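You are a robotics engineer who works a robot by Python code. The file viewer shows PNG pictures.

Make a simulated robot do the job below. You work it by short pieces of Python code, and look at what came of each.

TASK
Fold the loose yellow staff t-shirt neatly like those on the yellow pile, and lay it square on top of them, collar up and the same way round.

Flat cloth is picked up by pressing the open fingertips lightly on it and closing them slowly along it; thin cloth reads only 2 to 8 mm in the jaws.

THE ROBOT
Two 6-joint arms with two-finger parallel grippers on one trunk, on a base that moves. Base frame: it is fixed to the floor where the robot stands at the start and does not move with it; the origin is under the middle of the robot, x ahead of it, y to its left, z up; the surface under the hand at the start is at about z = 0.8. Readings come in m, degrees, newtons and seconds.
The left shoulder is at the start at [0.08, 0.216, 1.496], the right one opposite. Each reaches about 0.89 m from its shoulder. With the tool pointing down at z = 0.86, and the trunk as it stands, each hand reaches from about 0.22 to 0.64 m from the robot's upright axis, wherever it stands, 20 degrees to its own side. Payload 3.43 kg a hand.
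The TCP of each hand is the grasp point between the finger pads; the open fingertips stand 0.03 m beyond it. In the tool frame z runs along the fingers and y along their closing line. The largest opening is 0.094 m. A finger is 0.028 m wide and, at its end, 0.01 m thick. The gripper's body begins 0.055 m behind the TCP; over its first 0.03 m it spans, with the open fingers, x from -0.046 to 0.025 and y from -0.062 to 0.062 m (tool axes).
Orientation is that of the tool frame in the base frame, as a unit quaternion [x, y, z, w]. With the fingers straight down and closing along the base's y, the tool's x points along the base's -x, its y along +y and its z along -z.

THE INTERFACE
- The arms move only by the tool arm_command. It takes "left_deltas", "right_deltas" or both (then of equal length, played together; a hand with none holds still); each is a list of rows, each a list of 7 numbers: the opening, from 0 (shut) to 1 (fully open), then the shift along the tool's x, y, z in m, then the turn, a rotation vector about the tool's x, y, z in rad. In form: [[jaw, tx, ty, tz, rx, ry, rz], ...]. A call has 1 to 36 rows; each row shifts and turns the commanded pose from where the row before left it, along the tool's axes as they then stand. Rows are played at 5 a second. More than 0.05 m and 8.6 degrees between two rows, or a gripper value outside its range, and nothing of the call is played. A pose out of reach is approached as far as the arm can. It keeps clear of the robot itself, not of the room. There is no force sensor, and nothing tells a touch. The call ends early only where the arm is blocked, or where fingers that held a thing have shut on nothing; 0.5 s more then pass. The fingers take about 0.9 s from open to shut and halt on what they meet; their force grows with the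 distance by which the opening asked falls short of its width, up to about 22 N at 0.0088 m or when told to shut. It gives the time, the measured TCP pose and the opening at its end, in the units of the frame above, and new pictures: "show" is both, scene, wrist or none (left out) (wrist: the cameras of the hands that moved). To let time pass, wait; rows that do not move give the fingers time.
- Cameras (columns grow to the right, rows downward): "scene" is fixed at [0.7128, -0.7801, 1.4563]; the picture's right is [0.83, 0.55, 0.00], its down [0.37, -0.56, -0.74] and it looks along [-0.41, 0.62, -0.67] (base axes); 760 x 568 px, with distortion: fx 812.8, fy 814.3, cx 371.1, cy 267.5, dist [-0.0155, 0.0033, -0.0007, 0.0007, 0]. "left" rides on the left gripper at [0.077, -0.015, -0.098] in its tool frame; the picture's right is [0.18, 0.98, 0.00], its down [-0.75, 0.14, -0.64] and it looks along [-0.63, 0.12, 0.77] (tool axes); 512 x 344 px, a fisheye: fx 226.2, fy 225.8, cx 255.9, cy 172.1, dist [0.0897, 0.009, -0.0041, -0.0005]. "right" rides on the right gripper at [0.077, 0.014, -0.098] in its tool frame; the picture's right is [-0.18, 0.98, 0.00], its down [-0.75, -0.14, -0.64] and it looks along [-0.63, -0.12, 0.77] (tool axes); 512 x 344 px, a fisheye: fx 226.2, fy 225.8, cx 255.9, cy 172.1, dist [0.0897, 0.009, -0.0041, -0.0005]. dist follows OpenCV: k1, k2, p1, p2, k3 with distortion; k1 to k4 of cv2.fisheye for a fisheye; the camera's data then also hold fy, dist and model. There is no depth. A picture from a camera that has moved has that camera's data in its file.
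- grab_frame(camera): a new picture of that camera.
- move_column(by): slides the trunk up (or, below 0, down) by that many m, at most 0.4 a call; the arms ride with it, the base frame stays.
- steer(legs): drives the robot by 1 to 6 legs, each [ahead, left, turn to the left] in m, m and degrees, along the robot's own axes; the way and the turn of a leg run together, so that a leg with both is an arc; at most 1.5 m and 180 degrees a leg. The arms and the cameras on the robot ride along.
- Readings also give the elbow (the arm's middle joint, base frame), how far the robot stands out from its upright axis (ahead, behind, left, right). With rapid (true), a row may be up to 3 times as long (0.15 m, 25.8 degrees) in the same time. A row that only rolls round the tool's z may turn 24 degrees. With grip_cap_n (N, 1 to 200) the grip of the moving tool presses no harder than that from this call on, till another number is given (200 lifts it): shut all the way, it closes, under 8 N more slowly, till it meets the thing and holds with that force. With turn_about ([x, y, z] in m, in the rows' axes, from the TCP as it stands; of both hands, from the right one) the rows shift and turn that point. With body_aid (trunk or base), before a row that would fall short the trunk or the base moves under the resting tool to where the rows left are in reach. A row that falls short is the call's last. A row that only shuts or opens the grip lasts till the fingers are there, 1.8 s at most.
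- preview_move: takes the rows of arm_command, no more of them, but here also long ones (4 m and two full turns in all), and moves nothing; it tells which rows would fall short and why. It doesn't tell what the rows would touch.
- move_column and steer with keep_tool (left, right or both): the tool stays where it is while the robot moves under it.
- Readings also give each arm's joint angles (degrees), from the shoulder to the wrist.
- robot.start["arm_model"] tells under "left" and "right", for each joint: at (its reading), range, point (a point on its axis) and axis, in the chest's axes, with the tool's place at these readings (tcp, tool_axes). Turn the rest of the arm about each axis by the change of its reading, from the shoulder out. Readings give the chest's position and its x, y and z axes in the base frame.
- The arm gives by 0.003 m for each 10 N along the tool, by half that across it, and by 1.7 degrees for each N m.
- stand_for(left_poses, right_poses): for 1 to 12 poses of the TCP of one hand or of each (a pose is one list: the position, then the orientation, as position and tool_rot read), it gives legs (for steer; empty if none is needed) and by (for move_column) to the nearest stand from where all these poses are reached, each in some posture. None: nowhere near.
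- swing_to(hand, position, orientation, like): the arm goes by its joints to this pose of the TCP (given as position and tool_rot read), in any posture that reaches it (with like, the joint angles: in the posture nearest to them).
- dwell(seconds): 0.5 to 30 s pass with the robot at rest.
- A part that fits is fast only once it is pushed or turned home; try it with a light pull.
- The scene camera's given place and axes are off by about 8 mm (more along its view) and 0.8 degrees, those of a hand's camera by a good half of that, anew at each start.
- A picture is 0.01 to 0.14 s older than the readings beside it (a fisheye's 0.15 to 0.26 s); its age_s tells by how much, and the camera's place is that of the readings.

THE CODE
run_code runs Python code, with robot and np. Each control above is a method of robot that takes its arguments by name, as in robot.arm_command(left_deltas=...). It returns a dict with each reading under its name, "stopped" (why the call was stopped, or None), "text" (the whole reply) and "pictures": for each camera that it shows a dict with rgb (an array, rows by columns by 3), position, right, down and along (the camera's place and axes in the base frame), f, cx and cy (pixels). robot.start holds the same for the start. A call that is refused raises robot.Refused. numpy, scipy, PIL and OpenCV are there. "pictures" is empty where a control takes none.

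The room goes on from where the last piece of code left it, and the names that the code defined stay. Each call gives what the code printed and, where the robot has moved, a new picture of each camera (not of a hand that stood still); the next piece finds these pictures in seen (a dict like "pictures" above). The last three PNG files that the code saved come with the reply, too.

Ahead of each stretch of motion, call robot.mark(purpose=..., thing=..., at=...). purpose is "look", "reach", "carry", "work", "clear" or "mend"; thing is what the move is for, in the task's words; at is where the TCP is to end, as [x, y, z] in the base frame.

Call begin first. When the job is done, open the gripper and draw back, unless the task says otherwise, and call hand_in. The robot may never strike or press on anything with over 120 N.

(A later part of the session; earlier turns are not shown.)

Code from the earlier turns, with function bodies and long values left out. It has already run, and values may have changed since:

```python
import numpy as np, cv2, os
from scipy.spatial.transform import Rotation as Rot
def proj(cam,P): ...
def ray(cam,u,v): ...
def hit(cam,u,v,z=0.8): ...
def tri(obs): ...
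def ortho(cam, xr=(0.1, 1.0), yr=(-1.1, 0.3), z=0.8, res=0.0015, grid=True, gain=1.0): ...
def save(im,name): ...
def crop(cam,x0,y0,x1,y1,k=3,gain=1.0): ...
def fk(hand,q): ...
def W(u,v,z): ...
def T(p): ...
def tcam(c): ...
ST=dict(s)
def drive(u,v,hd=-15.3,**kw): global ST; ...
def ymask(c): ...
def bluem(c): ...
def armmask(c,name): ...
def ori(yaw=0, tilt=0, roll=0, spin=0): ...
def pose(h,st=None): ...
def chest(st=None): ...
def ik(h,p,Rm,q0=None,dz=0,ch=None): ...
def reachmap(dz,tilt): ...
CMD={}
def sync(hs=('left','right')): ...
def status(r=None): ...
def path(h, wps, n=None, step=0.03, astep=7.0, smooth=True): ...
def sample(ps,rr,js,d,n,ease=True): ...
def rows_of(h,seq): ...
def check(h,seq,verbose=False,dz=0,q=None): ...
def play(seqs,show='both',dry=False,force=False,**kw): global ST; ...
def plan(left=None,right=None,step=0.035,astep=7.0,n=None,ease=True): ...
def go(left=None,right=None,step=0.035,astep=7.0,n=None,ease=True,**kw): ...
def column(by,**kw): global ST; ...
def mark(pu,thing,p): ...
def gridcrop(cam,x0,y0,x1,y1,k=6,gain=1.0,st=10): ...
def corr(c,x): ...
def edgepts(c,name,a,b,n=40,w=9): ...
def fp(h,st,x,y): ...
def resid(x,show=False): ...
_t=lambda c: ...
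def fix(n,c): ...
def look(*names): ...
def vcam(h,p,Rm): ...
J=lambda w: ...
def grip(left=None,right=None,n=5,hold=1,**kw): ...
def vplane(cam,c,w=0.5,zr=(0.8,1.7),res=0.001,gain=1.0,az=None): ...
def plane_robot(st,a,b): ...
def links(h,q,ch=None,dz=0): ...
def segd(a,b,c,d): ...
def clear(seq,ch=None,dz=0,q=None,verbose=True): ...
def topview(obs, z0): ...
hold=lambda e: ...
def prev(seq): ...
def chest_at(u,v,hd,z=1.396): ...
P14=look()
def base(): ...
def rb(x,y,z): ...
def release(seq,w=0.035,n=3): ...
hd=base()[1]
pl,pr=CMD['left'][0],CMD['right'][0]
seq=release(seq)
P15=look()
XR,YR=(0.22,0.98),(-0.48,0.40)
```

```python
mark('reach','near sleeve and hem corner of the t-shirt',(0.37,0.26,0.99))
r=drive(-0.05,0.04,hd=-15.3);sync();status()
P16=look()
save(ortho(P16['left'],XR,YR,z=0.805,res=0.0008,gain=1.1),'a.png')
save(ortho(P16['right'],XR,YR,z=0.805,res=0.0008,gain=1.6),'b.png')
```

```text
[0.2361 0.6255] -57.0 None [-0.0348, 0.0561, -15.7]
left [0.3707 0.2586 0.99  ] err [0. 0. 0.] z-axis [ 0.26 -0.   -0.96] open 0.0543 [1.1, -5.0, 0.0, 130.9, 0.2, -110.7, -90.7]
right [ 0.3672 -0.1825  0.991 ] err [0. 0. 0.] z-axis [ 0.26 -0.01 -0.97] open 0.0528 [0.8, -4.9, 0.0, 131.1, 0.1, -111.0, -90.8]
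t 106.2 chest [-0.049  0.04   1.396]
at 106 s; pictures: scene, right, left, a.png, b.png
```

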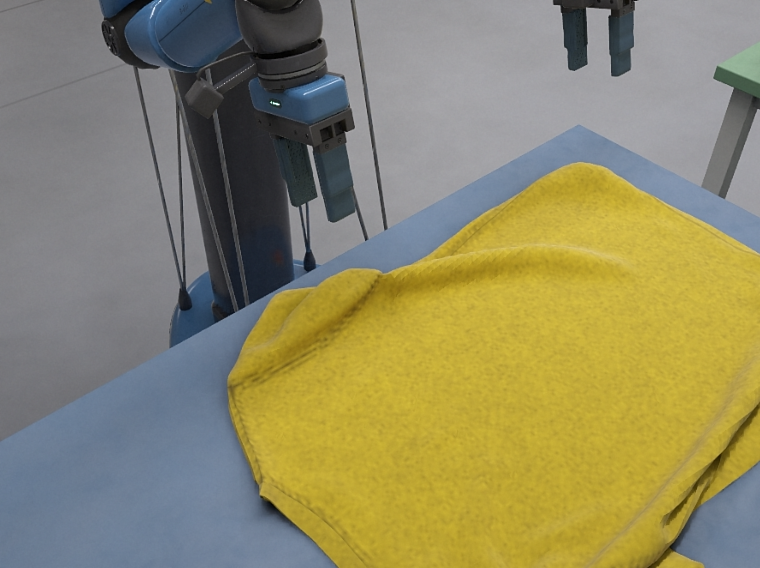

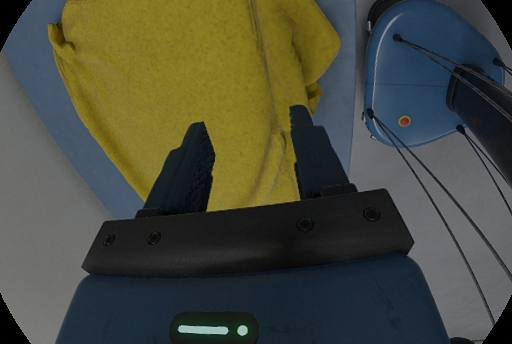

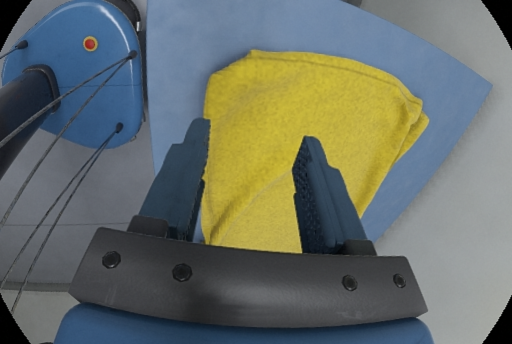

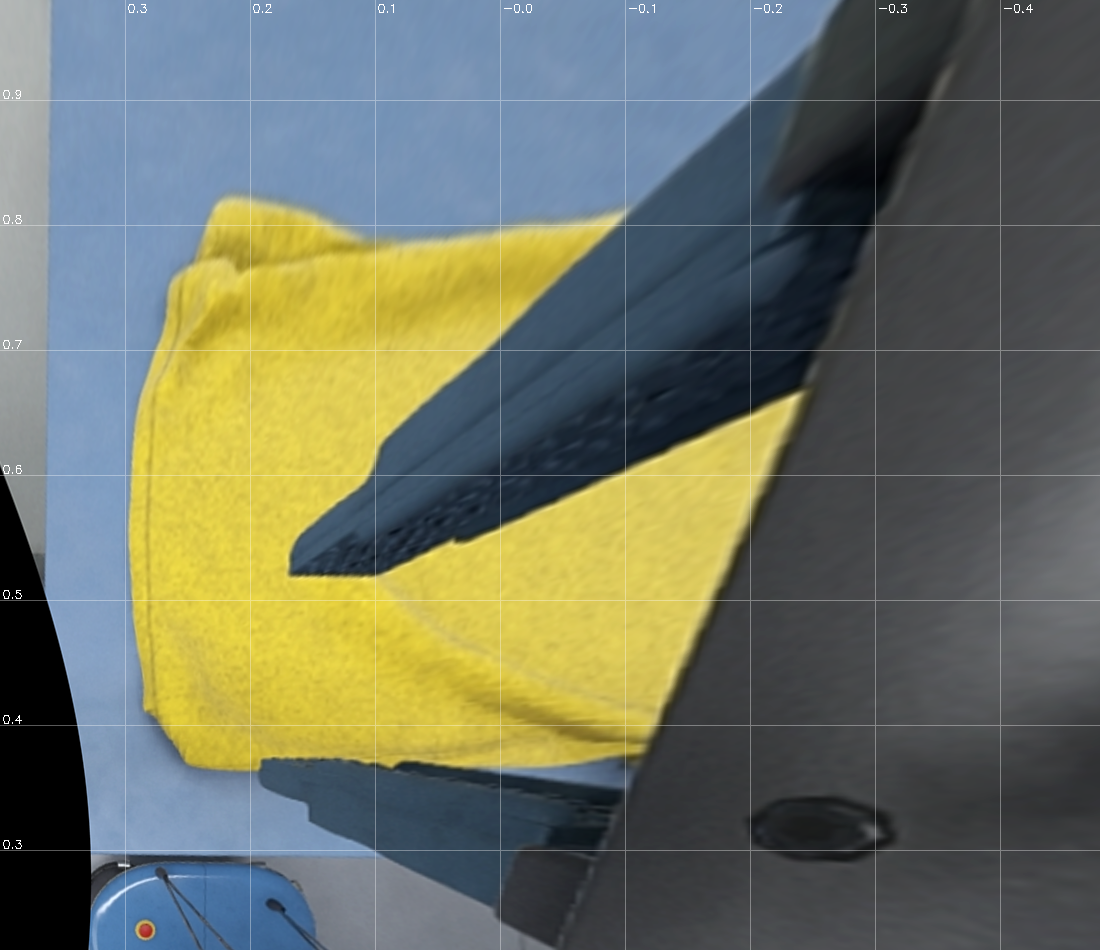

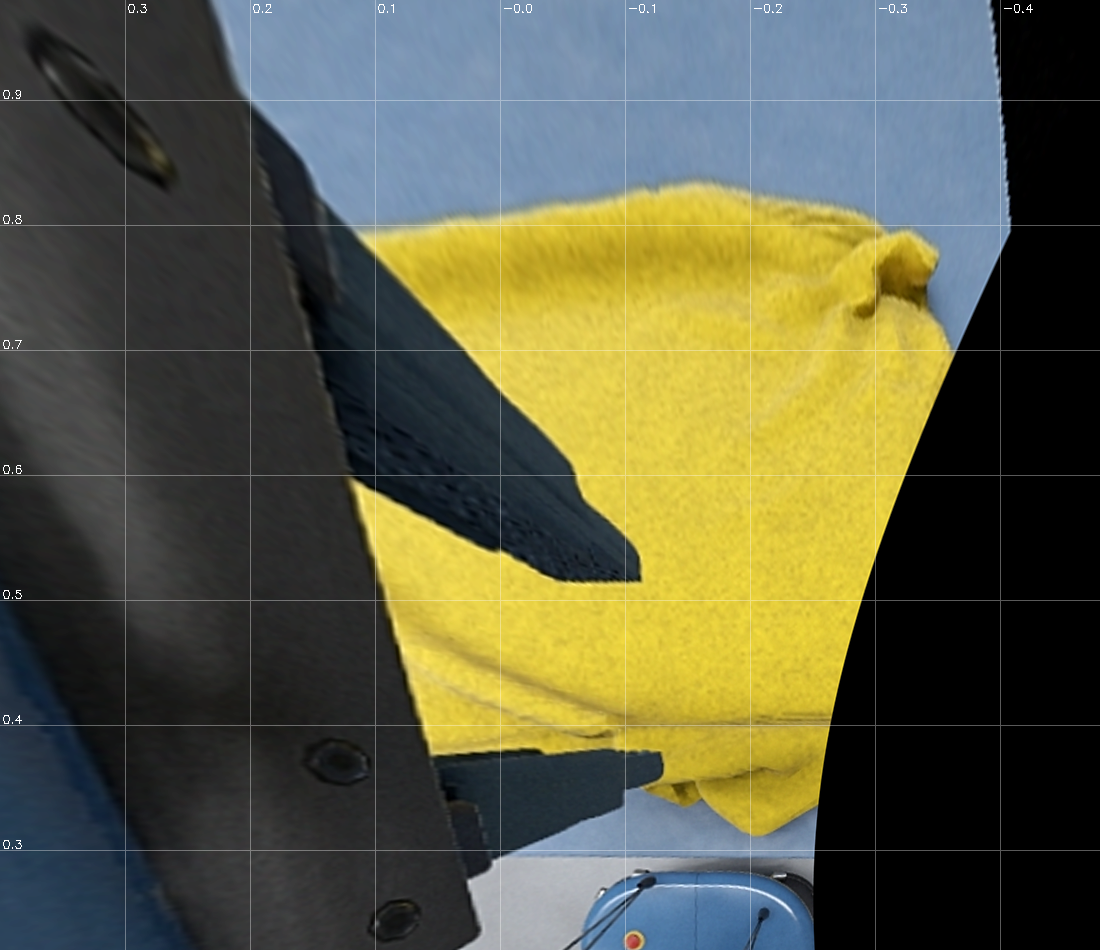

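```python
a=crop(P16['right'],230,0,360,130,6,1.9);b=crop(P14['left'],330,0,490,130,6,1.1)
save(np.hstack([a,b]),'a.png')
a=crop(P16['scene'],220,240,420,400,4,1.1);b=crop(P16['scene'],600,330,760,568,2.69,1.1)
save(np.hstack([a,b[:640]]),'b.png')
a=crop(P16['left'],190,35,300,135,6,1.1);b=crop(P16['right'],35,0,135,100,6,1.9);c=crop(P16['left'],360,70,440,170,6,1.1)
save(np.hstack([a,b,c]),'c.png')
```

```text
at 106 s; pictures: a.png, b.png, c.png
```

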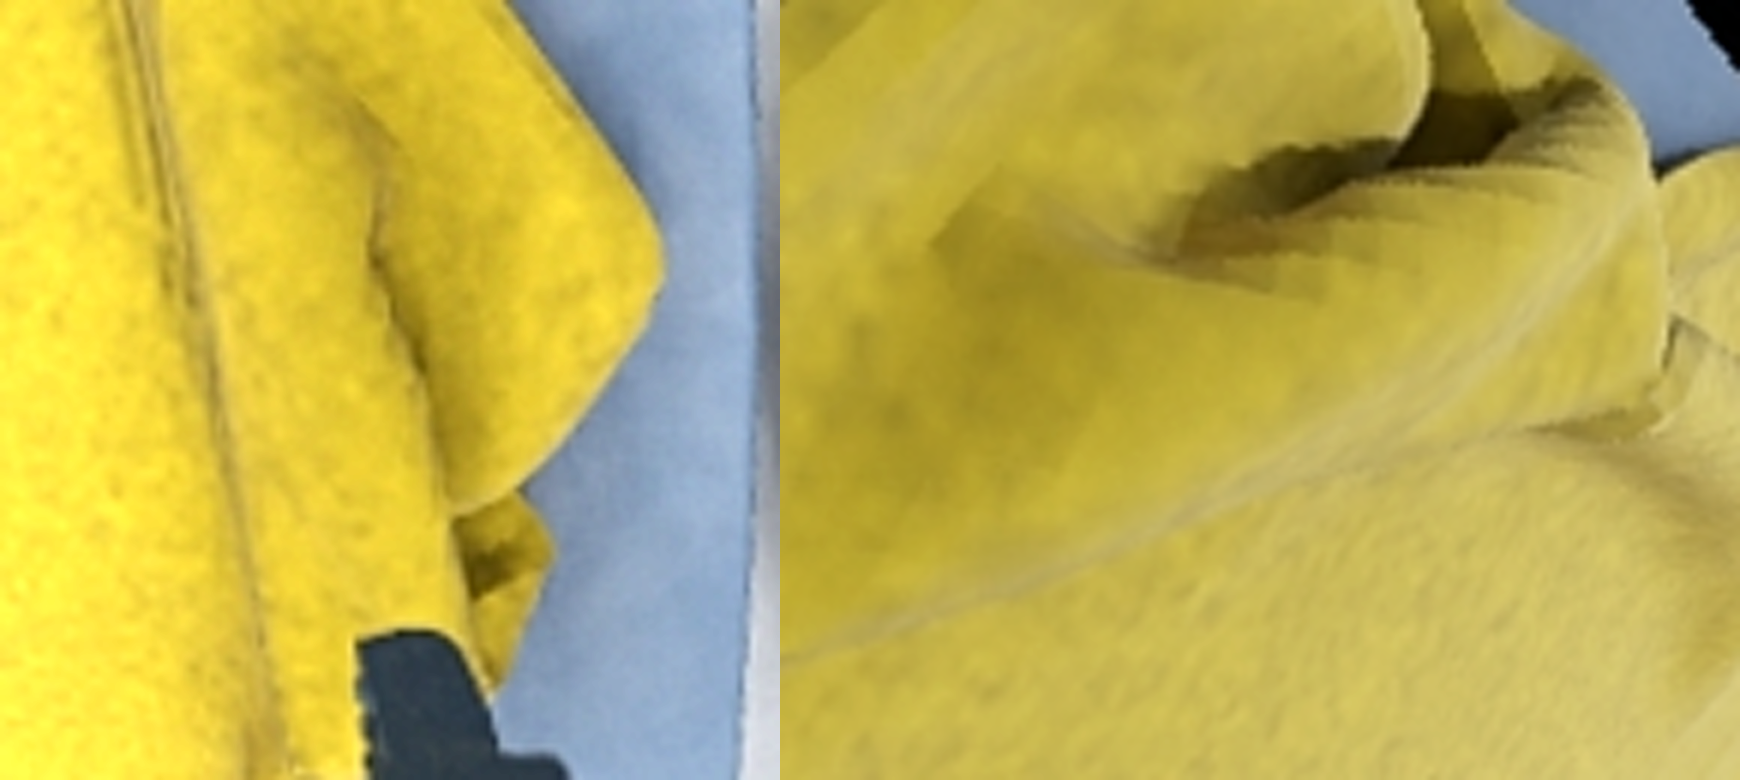

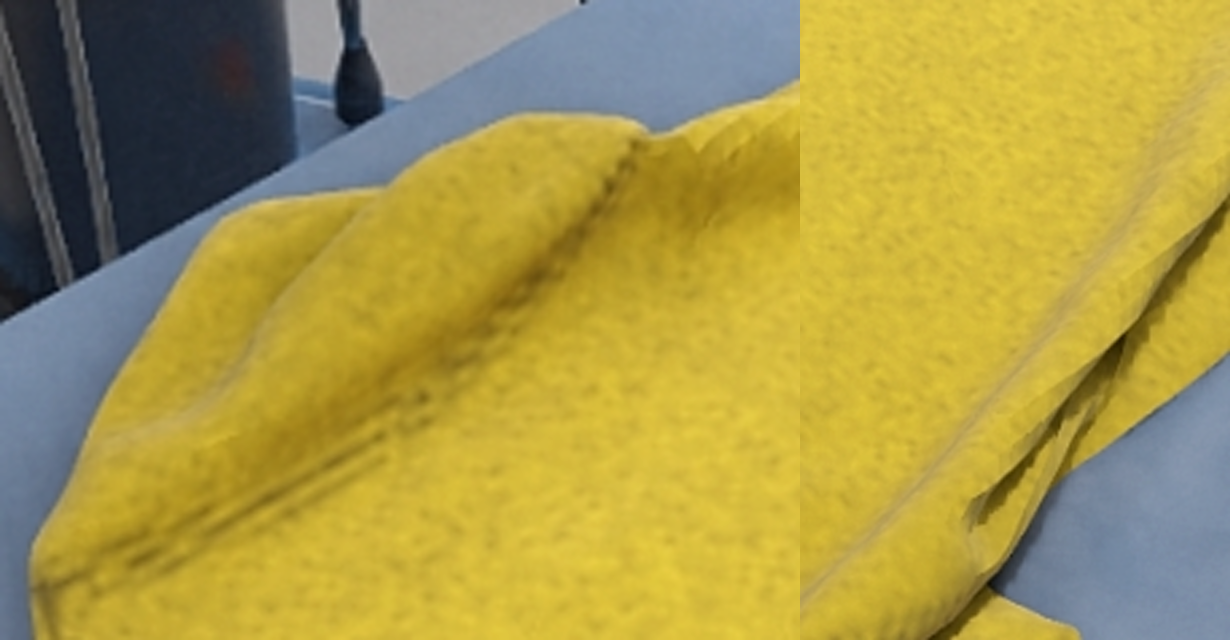

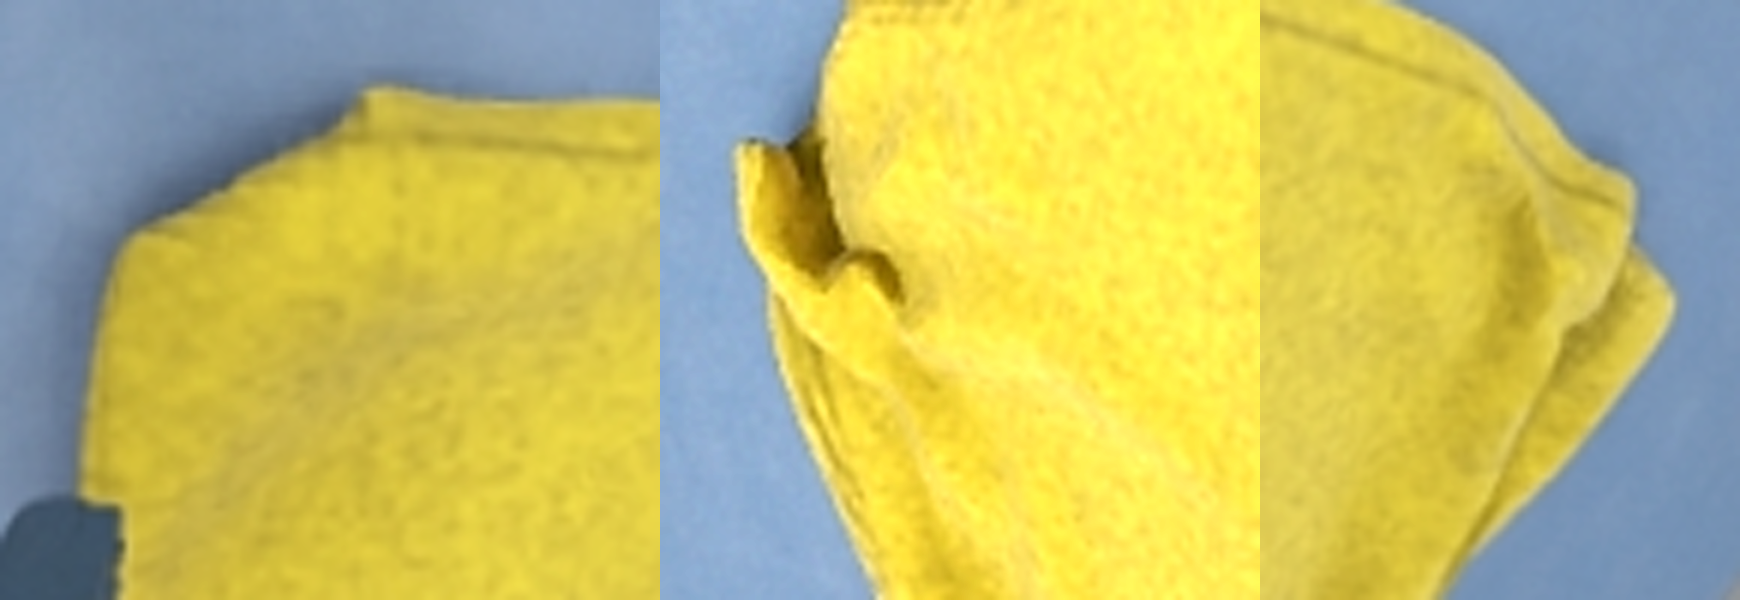

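```python
OL,OR_=ori(0,0,0,-90),ori(0,0,0,90)
ZG=0.8305
seq=plan(left=[((0.371,0.222,0.88),OL,J(0.052)),((0.371,0.215,ZG),OL,J(0.052))],
         right=[((0.326,-0.205,0.88),OR_,J(0.047)),((0.324,-0.208,ZG+0.001),OR_,J(0.047))],step=0.025,astep=5)
clear(seq)
if prev(seq):
    mark('reach','near sleeve and hem corner of the t-shirt',(0.371,0.215,ZG))
    r=play(seq)
```

```text
arm gap (np.float64(0.316), 7, 2, 2) lowest 0.907 to column 0.221 ik err 0.0 {'left': array([ -6.,  -2.,   0., 100.,  -0., -97., -83.]), 'right': array([  6., -10.,   0., 107.,   0., -97., -96.])}
every row is in reach
left rows 8 bad 0 max joint step 5.1 end [ -6.  -2.   0. 100.  -0. -97. -83.]
right rows 8 bad 0 max joint step 4.3 end [  6. -10.   0. 107.   0. -97. -96.]
left [0.37   0.2143 0.8332] err [-1.  -0.7  2.7] z-axis [ 0.01  0.   -1.  ] open 0.0517 [-6.5, -2.5, 0.0, 100.1, -0.3, -97.4, -83.1]
right [ 0.3227 -0.2086  0.8341] err [-1.3 -0.6  2.6] z-axis [ 0.01 -0.   -1.  ] open 0.0471 [5.8, -9.8, 0.0, 107.5, -0.1, -97.3, -95.9]
t 108.1 chest [-0.051  0.04   1.396]
at 108 s; pictures: scene, right, left
```

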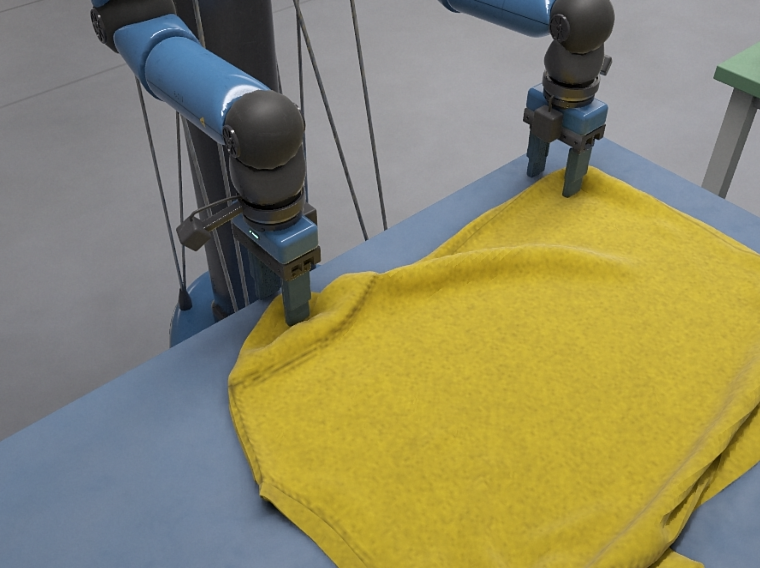

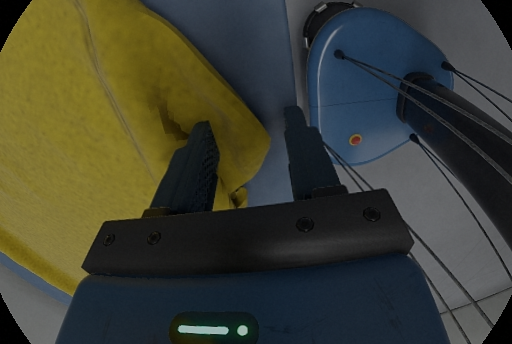

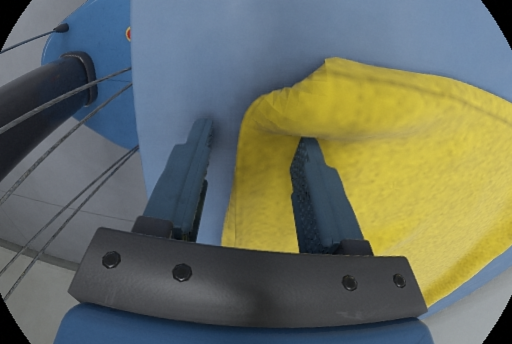

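```python
mark('work','near sleeve and hem corner of the t-shirt',(0.371,0.215,ZG))
r=grip(left=0,right=0,n=7,hold=2)
```

```text
left rows 9 bad 0 max joint step 0.9 end [ -6.  -2.   0.  99.  -0. -97. -83.]
right rows 9 bad 0 max joint step 1.0 end [  6.  -9.   0. 106.   0. -97. -96.]
left [0.371  0.2139 0.8333] err [ 0.  -1.1  2.8] z-axis [ 0.01  0.01 -1.  ] open 0.0065 [-6.6, -2.5, 0.0, 100.2, -0.4, -97.4, -83.2]
right [ 0.3237 -0.2086  0.8342] err [-0.3 -0.6  2.7] z-axis [ 0.01 -0.   -1.  ] open 0.0080 [5.7, -9.8, 0.0, 107.6, 0.0, -97.3, -95.9]
t 116.3 chest [-0.05   0.039  1.396]
at 116 s; pictures: scene, right, left
```

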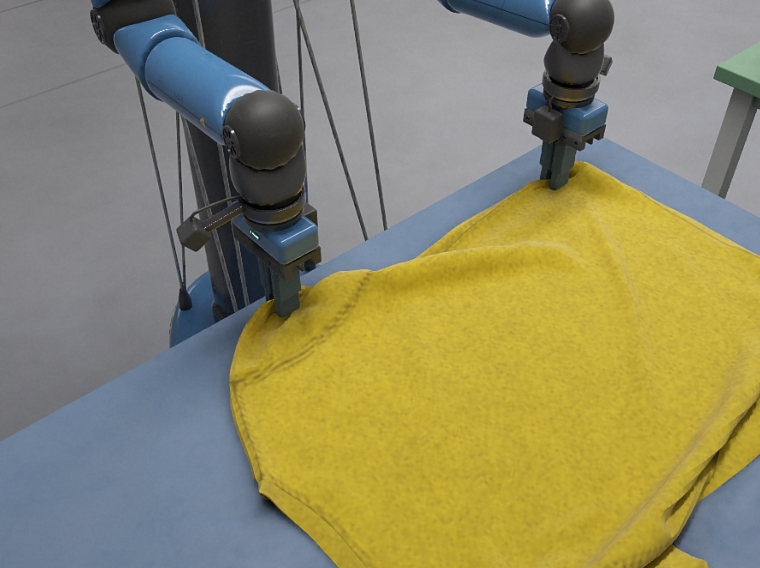

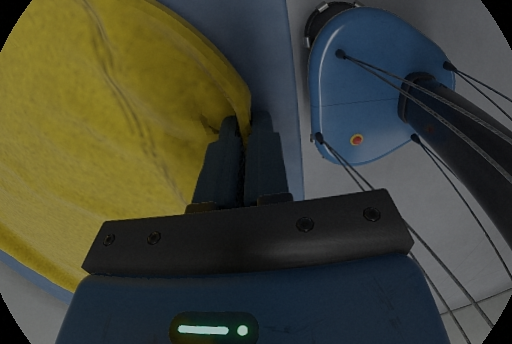

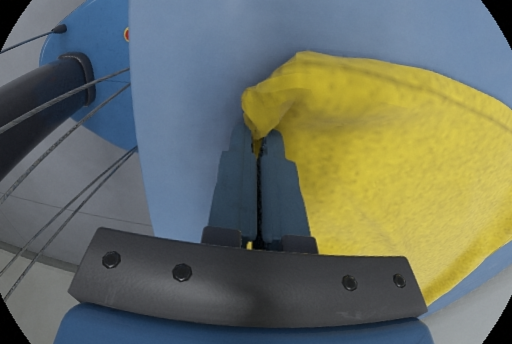

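```python
seq=plan(left=[((0.355,0.217,0.872),OL,0),((0.262,0.218,0.875),OL,0)],
         right=[((0.296,-0.222,0.872),OR_,0),((0.195,-0.232,0.875),OR_,0)],step=0.016)
clear(seq)
if prev(seq):
    mark('work','near side of the t-shirt',(0.262,0.218,0.875))
    r=play(seq)
    P17=look()
    XR,YR=(0.15,0.92),(-0.48,0.40)
    save(ortho(P17['scene'],XR,YR,z=0.805,res=0.0008),'a.png')
```

```text
arm gap (np.float64(0.293), 10, 0, 0) lowest 0.916 to column 0.18 ik err 0.0 {'left': array([  -9.,  -19.,    0.,  123.,    0., -104.,  -81.]), 'right': array([  18.,  -29.,    0.,  129.,   -0., -100., -108.])}
every row is in reach
left rows 11 bad 0 max joint step 3.4 end [  -9.  -19.    0.  123.    0. -104.  -81.]
right rows 11 bad 0 max joint step 3.7 end [  18.  -29.    0.  129.   -0. -100. -108.]
left [0.2622 0.2174 0.8757] err [ 0.2 -0.6  0.7] z-axis [-0. -0. -1.] open 0.0027 [-8.7, -19.2, 0.0, 122.9, 0.1, -103.8, -81.0]
right [ 0.1969 -0.2335  0.8738] err [ 1.9 -1.5 -1.2] z-axis [-0.01 -0.   -1.  ] open 0.0046 [18.2, -28.7, 0.0, 128.7, -0.1, -100.3, -108.5]
t 119.6 chest [-0.049  0.039  1.396]
at 120 s; pictures: scene, right, left, a.png
```

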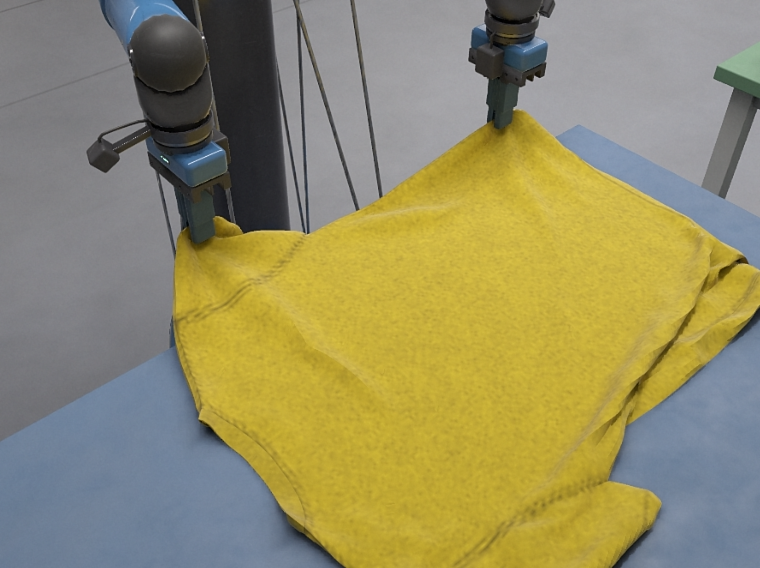

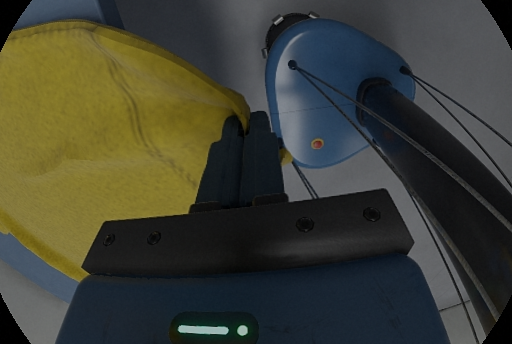

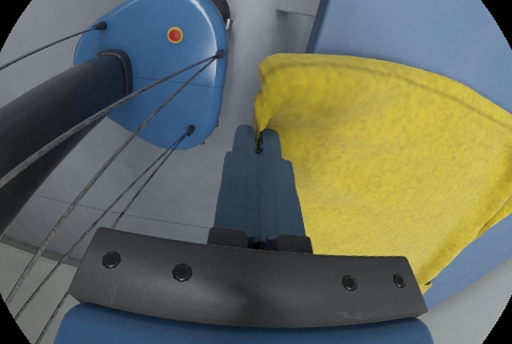

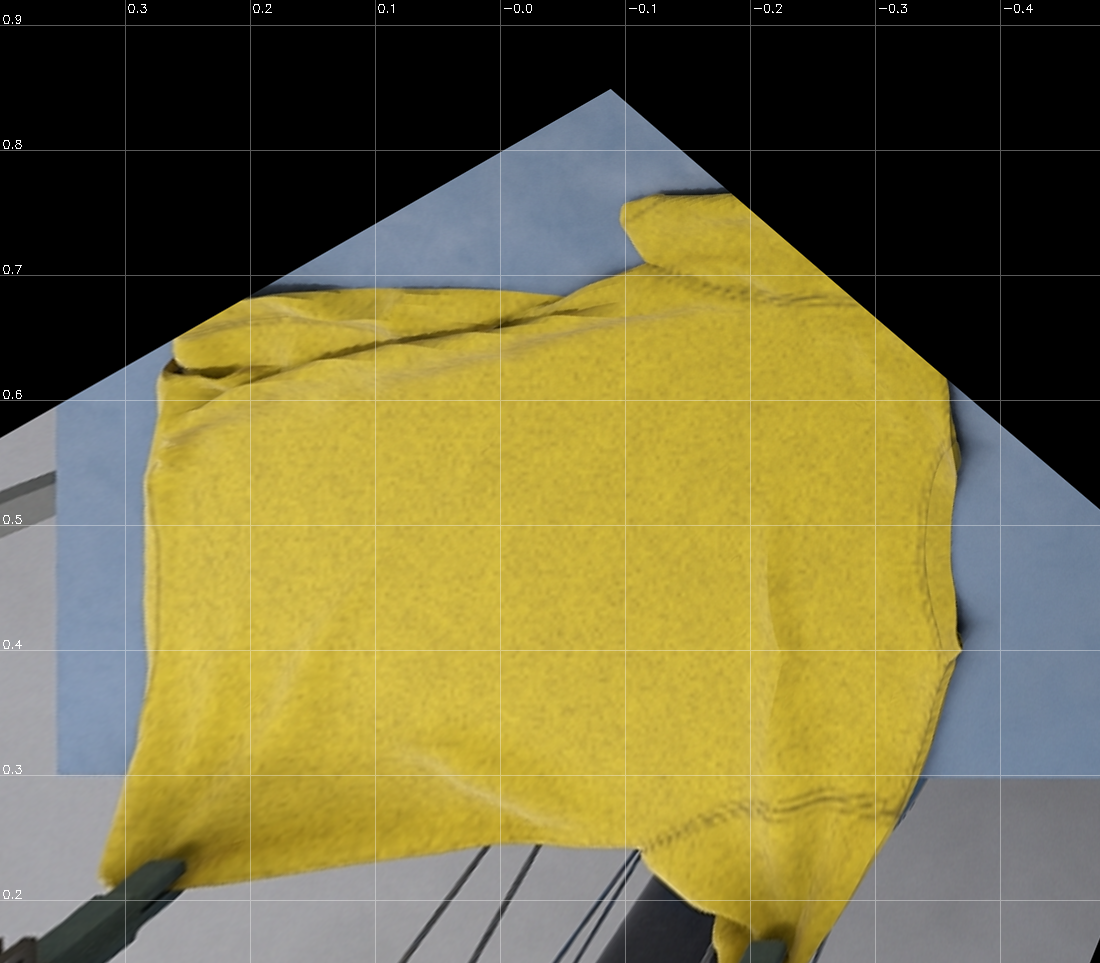

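```python
seq=plan(left=[((0.295,0.219,0.905),OL,0),((0.345,0.22,0.912),OL,0),((0.395,0.22,0.888),OL,0),((0.421,0.219,0.848),OL,0)],
         right=[((0.255,-0.233,0.938),OR_,0),((0.345,-0.234,0.958),OR_,0),((0.435,-0.234,0.917),OR_,0),((0.483,-0.233,0.852),OR_,0)],step=0.024)
clear(seq)
if prev(seq):
    mark('work','near side of the t-shirt',(0.421,0.219,0.848))
    r=play(seq)
    P18=look()
    save(ortho(P18['scene'],XR,YR,z=0.81,res=0.0008),'a.png')
```

```text
arm gap (np.float64(0.296), 0, 0, 0) lowest 0.924 to column 0.182 ik err 16.6 {'left': array([ -5.,   5.,   0.,  94.,  -0., -99., -85.]), 'right': array([  7.,  16.,   0.,  80.,   0., -96., -97.])}
right hand would fall short: row 5, 6, 7 (row 5: joint 5 at its end (1 is at the shoulder); short by 0.022 m and 0.0 degrees; another posture of the arm reaches the last pose; with body_aid the robot looks for a place from which the rows are in reach)
at 120 s; pictures: scene
```

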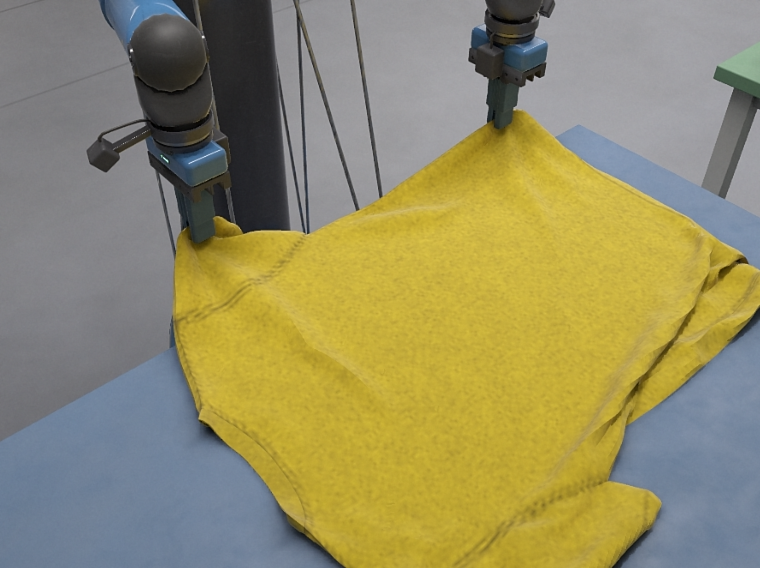

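```python
seq=plan(left=[((0.295,0.219,0.905),OL,0),((0.345,0.22,0.912),OL,0),((0.395,0.22,0.888),OL,0),((0.421,0.219,0.848),OL,0)],
         right=[((0.252,-0.233,0.928),ori(0,3,0,90),0),((0.345,-0.234,0.942),ori(0,6,0,90),0),((0.435,-0.234,0.908),ori(0,2,0,90),0),((0.483,-0.233,0.852),OR_,0)],step=0.024)
clear(seq)
if prev(seq):
    mark('work','near side of the t-shirt',(0.421,0.219,0.848))
    r=play(seq)
    P18=look()
    save(ortho(P18['scene'],XR,YR,z=0.81,res=0.0008),'a.png')
```

```text
arm gap (np.float64(0.295), 0, 0, 0) lowest 0.924 to column 0.182 ik err 0.0 {'left': array([ -5.,   5.,   0.,  94.,  -0., -99., -85.]), 'right': array([  7.,  16.,   0.,  80.,   0., -96., -97.])}
every row is in reach
left rows 16 bad 0 max joint step 3.7 end [ -5.   5.   0.  94.  -0. -99. -85.]
right rows 16 bad 0 max joint step 6.7 end [  7.  16.   0.  80.   0. -96. -97.]
left [0.4211 0.218  0.8484] err [ 0.1 -1.   0.4] z-axis [-0. -0. -1.] open 0.0027 [-4.9, 5.5, 0.0, 93.8, 0.0, -99.4, -84.8]
right [ 0.4842 -0.2342  0.8513] err [ 1.2 -1.2 -0.7] z-axis [ 0.  0. -1.] open 0.0046 [6.9, 16.4, 0.0, 79.9, 0.3, -96.1, -97.2]
t 124.0 chest [-0.049  0.039  1.396]
at 124 s; pictures: scene, right, left, a.png
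```

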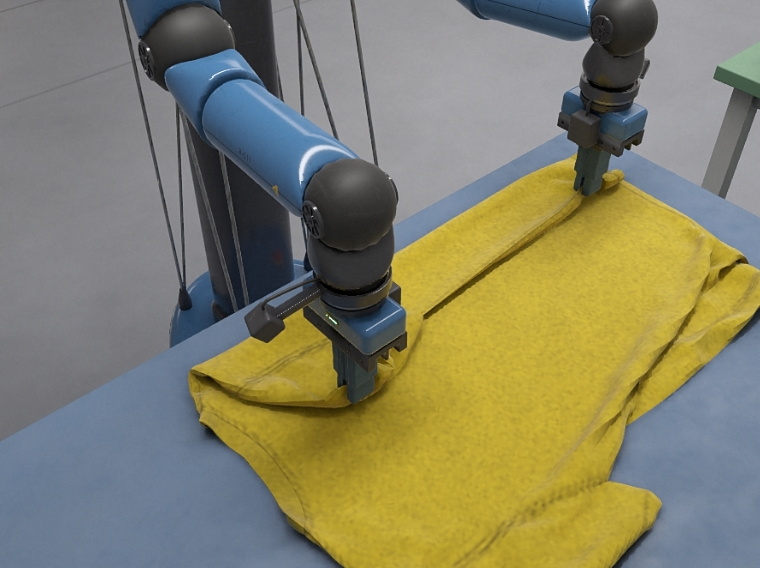

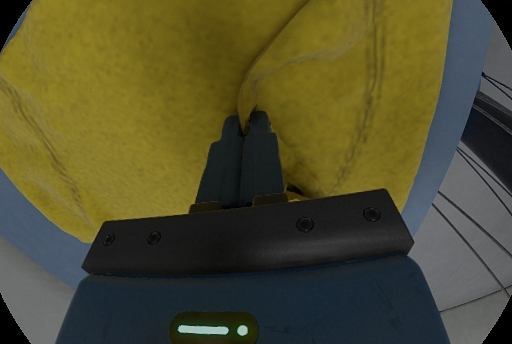

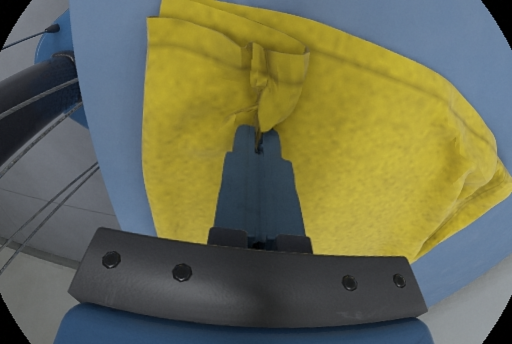

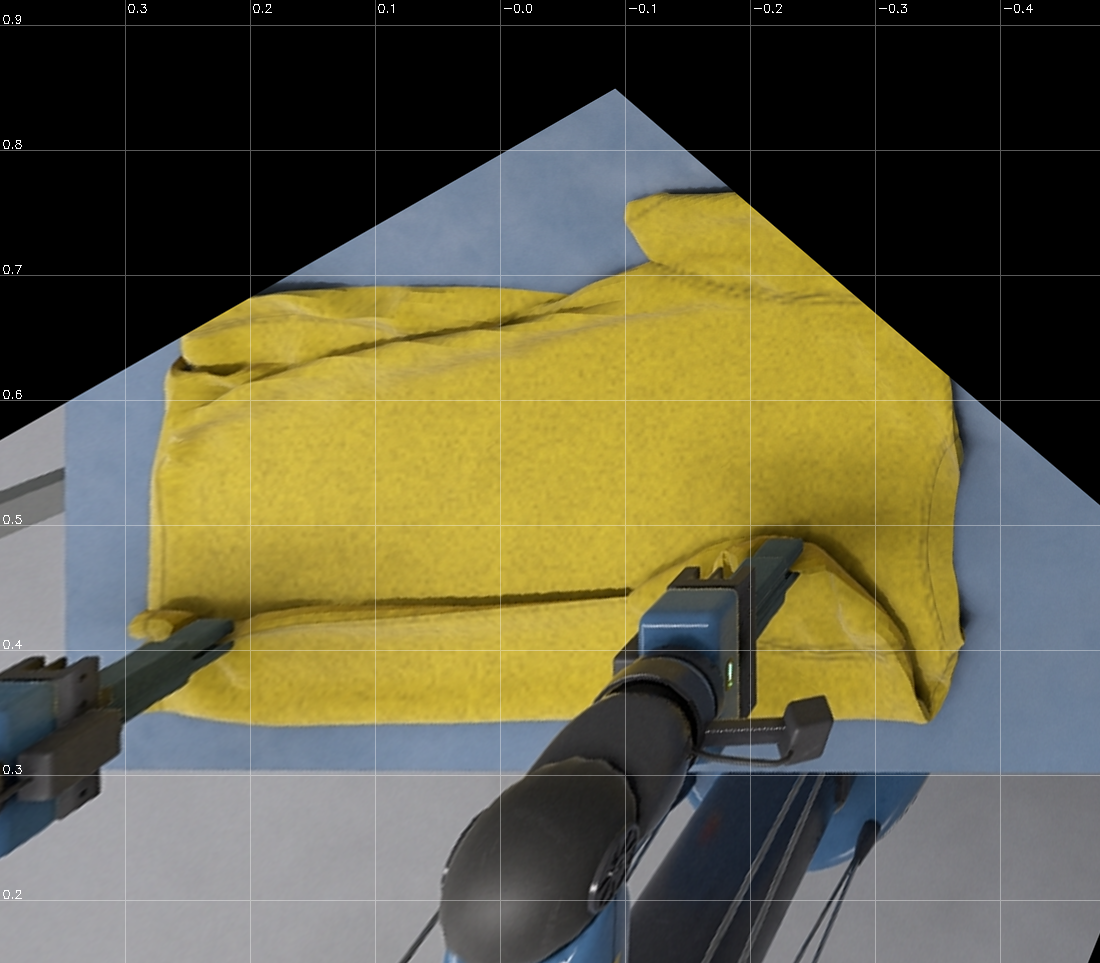

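```python
pl,pr=CMD['left'][0],CMD['right'][0]
pre={'left':[(pl+[0.002,0,-0.004],OL,0),(pl+[0.007,0,-0.004],OL,J(0.016)),(pl+[0.011,0,-0.002],OL,J(0.028)),(pl+[0.012,0,0.002],OL,J(0.03))],
     'right':[(pr+[0.002,0,-0.005],OR_,0),(pr+[0.007,0,-0.005],OR_,J(0.016)),(pr+[0.011,0,-0.002],OR_,J(0.028)),(pr+[0.012,0,0.002],OR_,J(0.03))]}
def chain(pre,**kw):
    keep={h:list(CMD[h]) for h in CMD}
    for h in pre: CMD[h]=list(pre[h][-1])
    s2=plan(**kw);CMD.update(keep)
    return {h:pre[h]+s2[h] for h in pre}
seq=chain(pre,left=[((0.436,0.222,0.90),ori(0,1,0,-90),J(0.032)),((0.51,0.27,1.0),ori(0,14,0,-90),J(0.055))],
          right=[((0.498,-0.233,0.90),ori(0,1,0,90),J(0.032)),((0.56,-0.17,1.01),ori(0,14,0,90),J(0.055))],step=0.03)
clear(seq)
if prev(seq):
    mark('clear','near side of the t-shirt',(0.51,0.27,1.0))
    r=play(seq)
    P19=look()
    save(ortho(P19['scene'],XR,YR,z=0.81,res=0.0008),'a.png')
    save(ortho(P19['right'],XR,YR,z=0.81,res=0.0008,gain=1.6),'b.png')
    save(ortho(P19['left'],XR,YR,z=0.81,res=0.0008,gain=1.1),'c.png')
```

```text
arm gap (np.float64(0.321), 0, 0, 0) lowest 0.92 to column 0.259 ik err 0.0 {'left': array([   2.,   17.,    0.,  105.,    1., -108.,  -92.]), 'right': array([  -1.,   25.,    0.,   95.,   -0., -106.,  -89.])}
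every row is in reach
left rows 12 bad 0 max joint step 4.2 end [   2.   17.    0.  105.    1. -108.  -92.]
right rows 12 bad 0 max joint step 4.2 end [  -1.   25.    0.   95.   -0. -106.  -89.]
left [0.5102 0.2693 1.0009] err [ 0.2 -0.7  0.9] z-axis [ 0.24 -0.   -0.97] open 0.0559 [2.5, 17.0, 0.0, 105.6, 0.7, -108.7, -91.9]
right [ 0.5619 -0.1714  1.009 ] err [ 1.9 -1.4 -1. ] z-axis [ 0.24 -0.   -0.97] open 0.0555 [-1.1, 25.3, 0.0, 94.1, -0.3, -105.6, -89.3]
t 128.7 chest [-0.049  0.039  1.396]
at 129 s; pictures: scene, right, left, a.png, b.png, c.png
```

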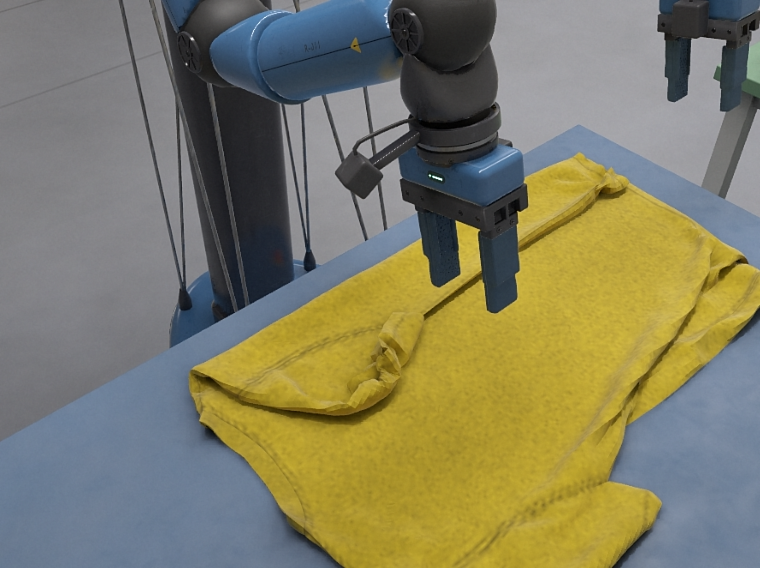

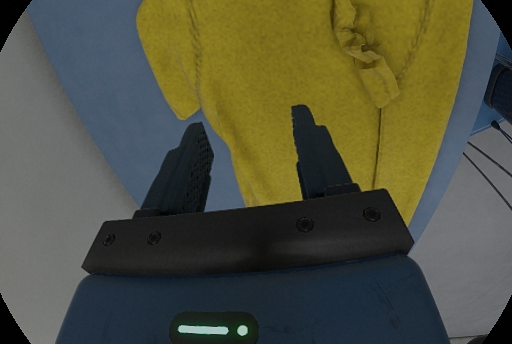

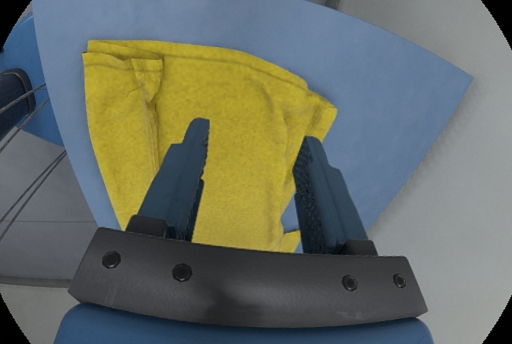

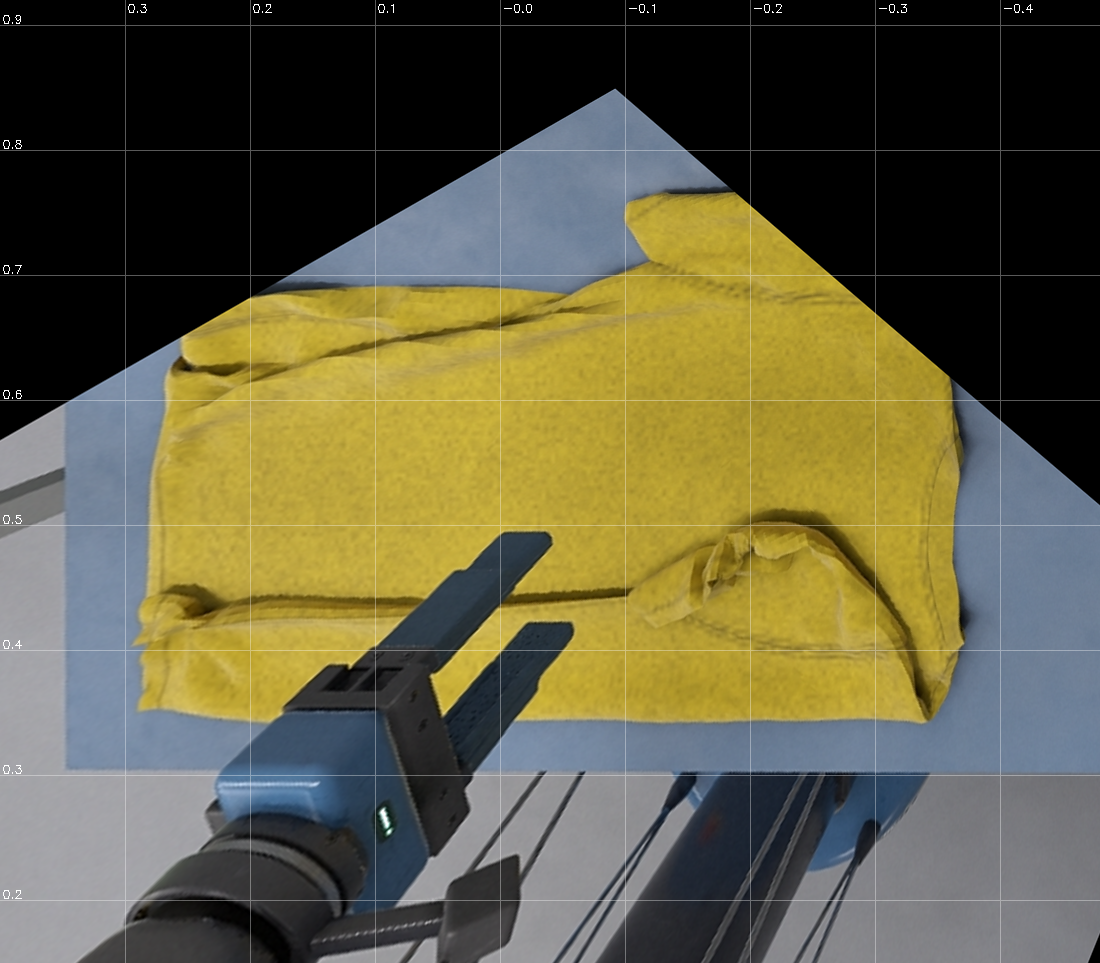

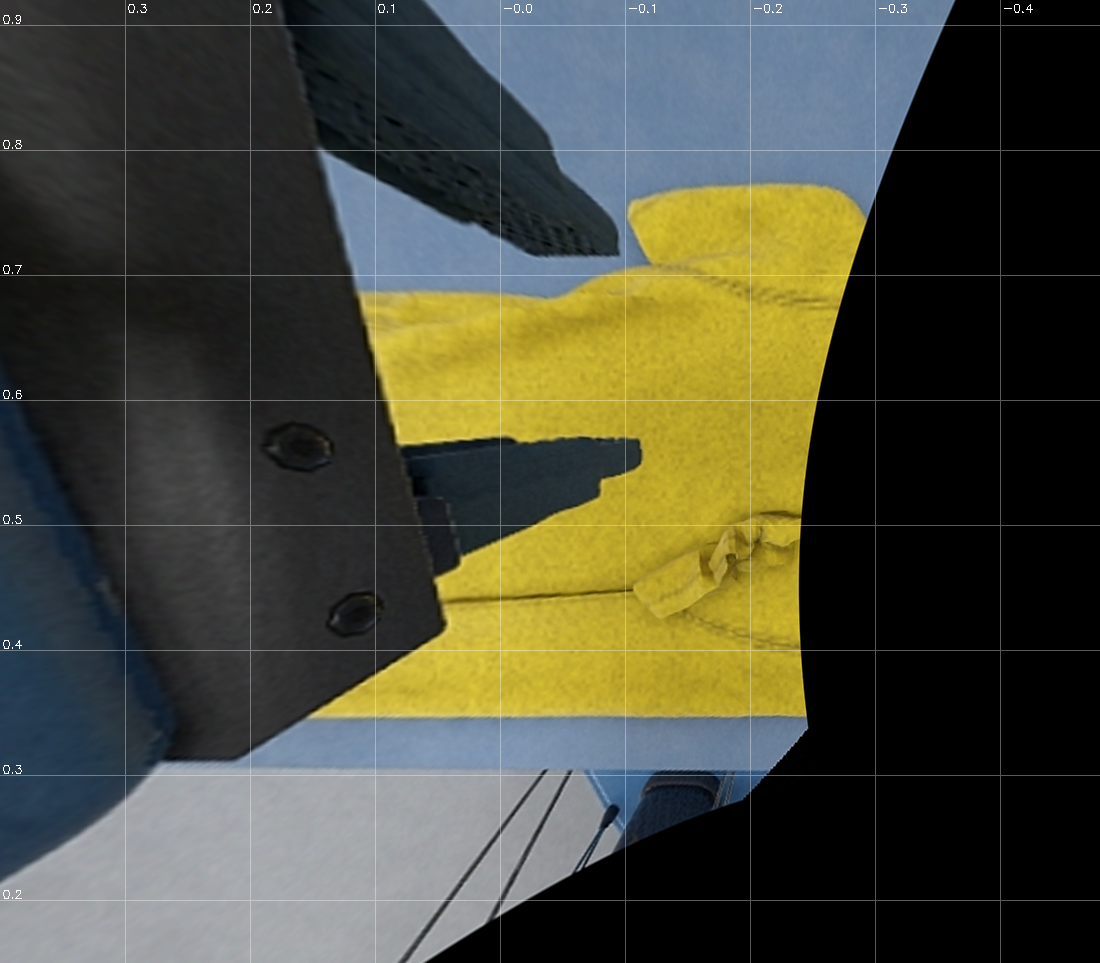

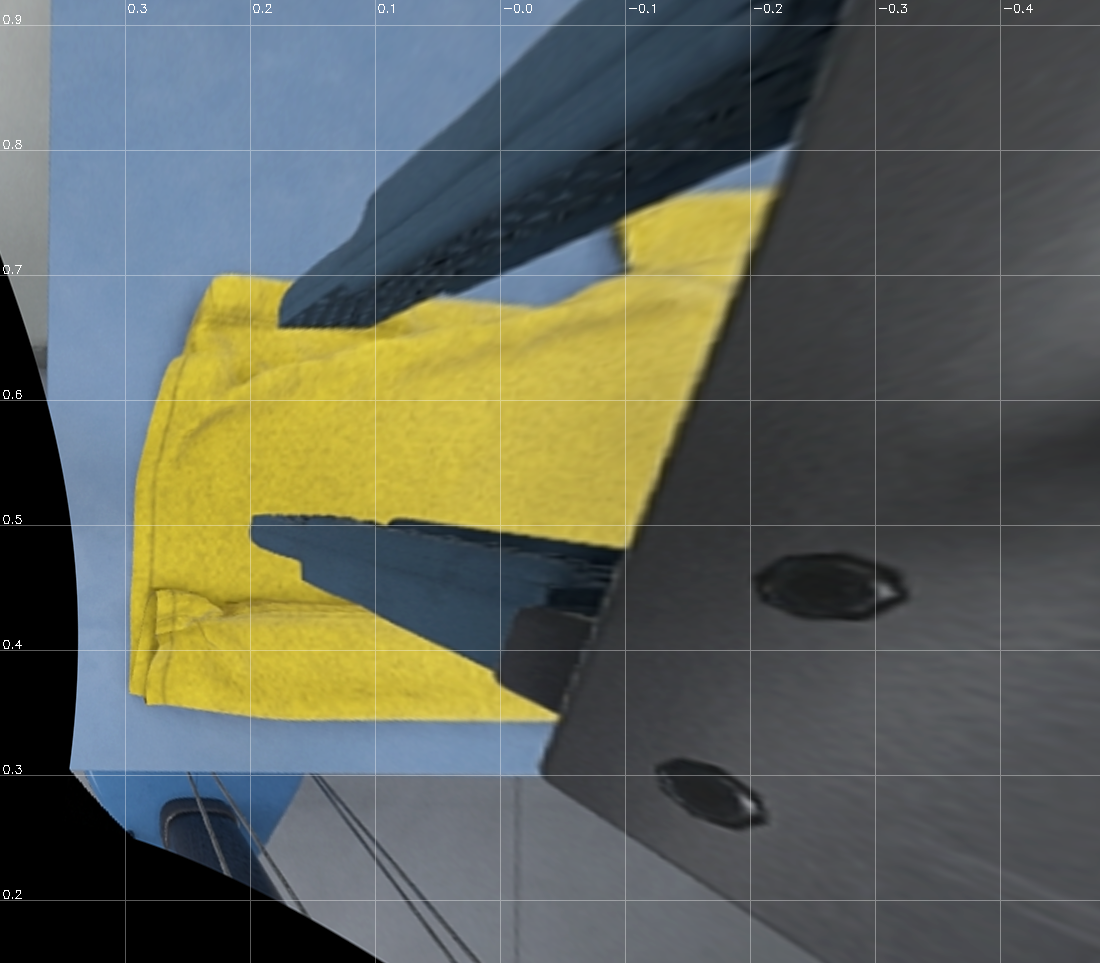

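```python
im=[ortho(c,(-0.45,0.45),(-0.4,0.48),z=z,res=0.0016,gain=g) for c,z,g in((P16['left'],0.25,1.1),(P16['right'],0.25,1.6),(P17['left'],0.25,1.1))]
save(np.hstack(im),'a.png')
print(base())
```

```text
(array([-0.0483,  0.0448,  0.    ]), -0.5)
at 129 s; pictures: a.png
```

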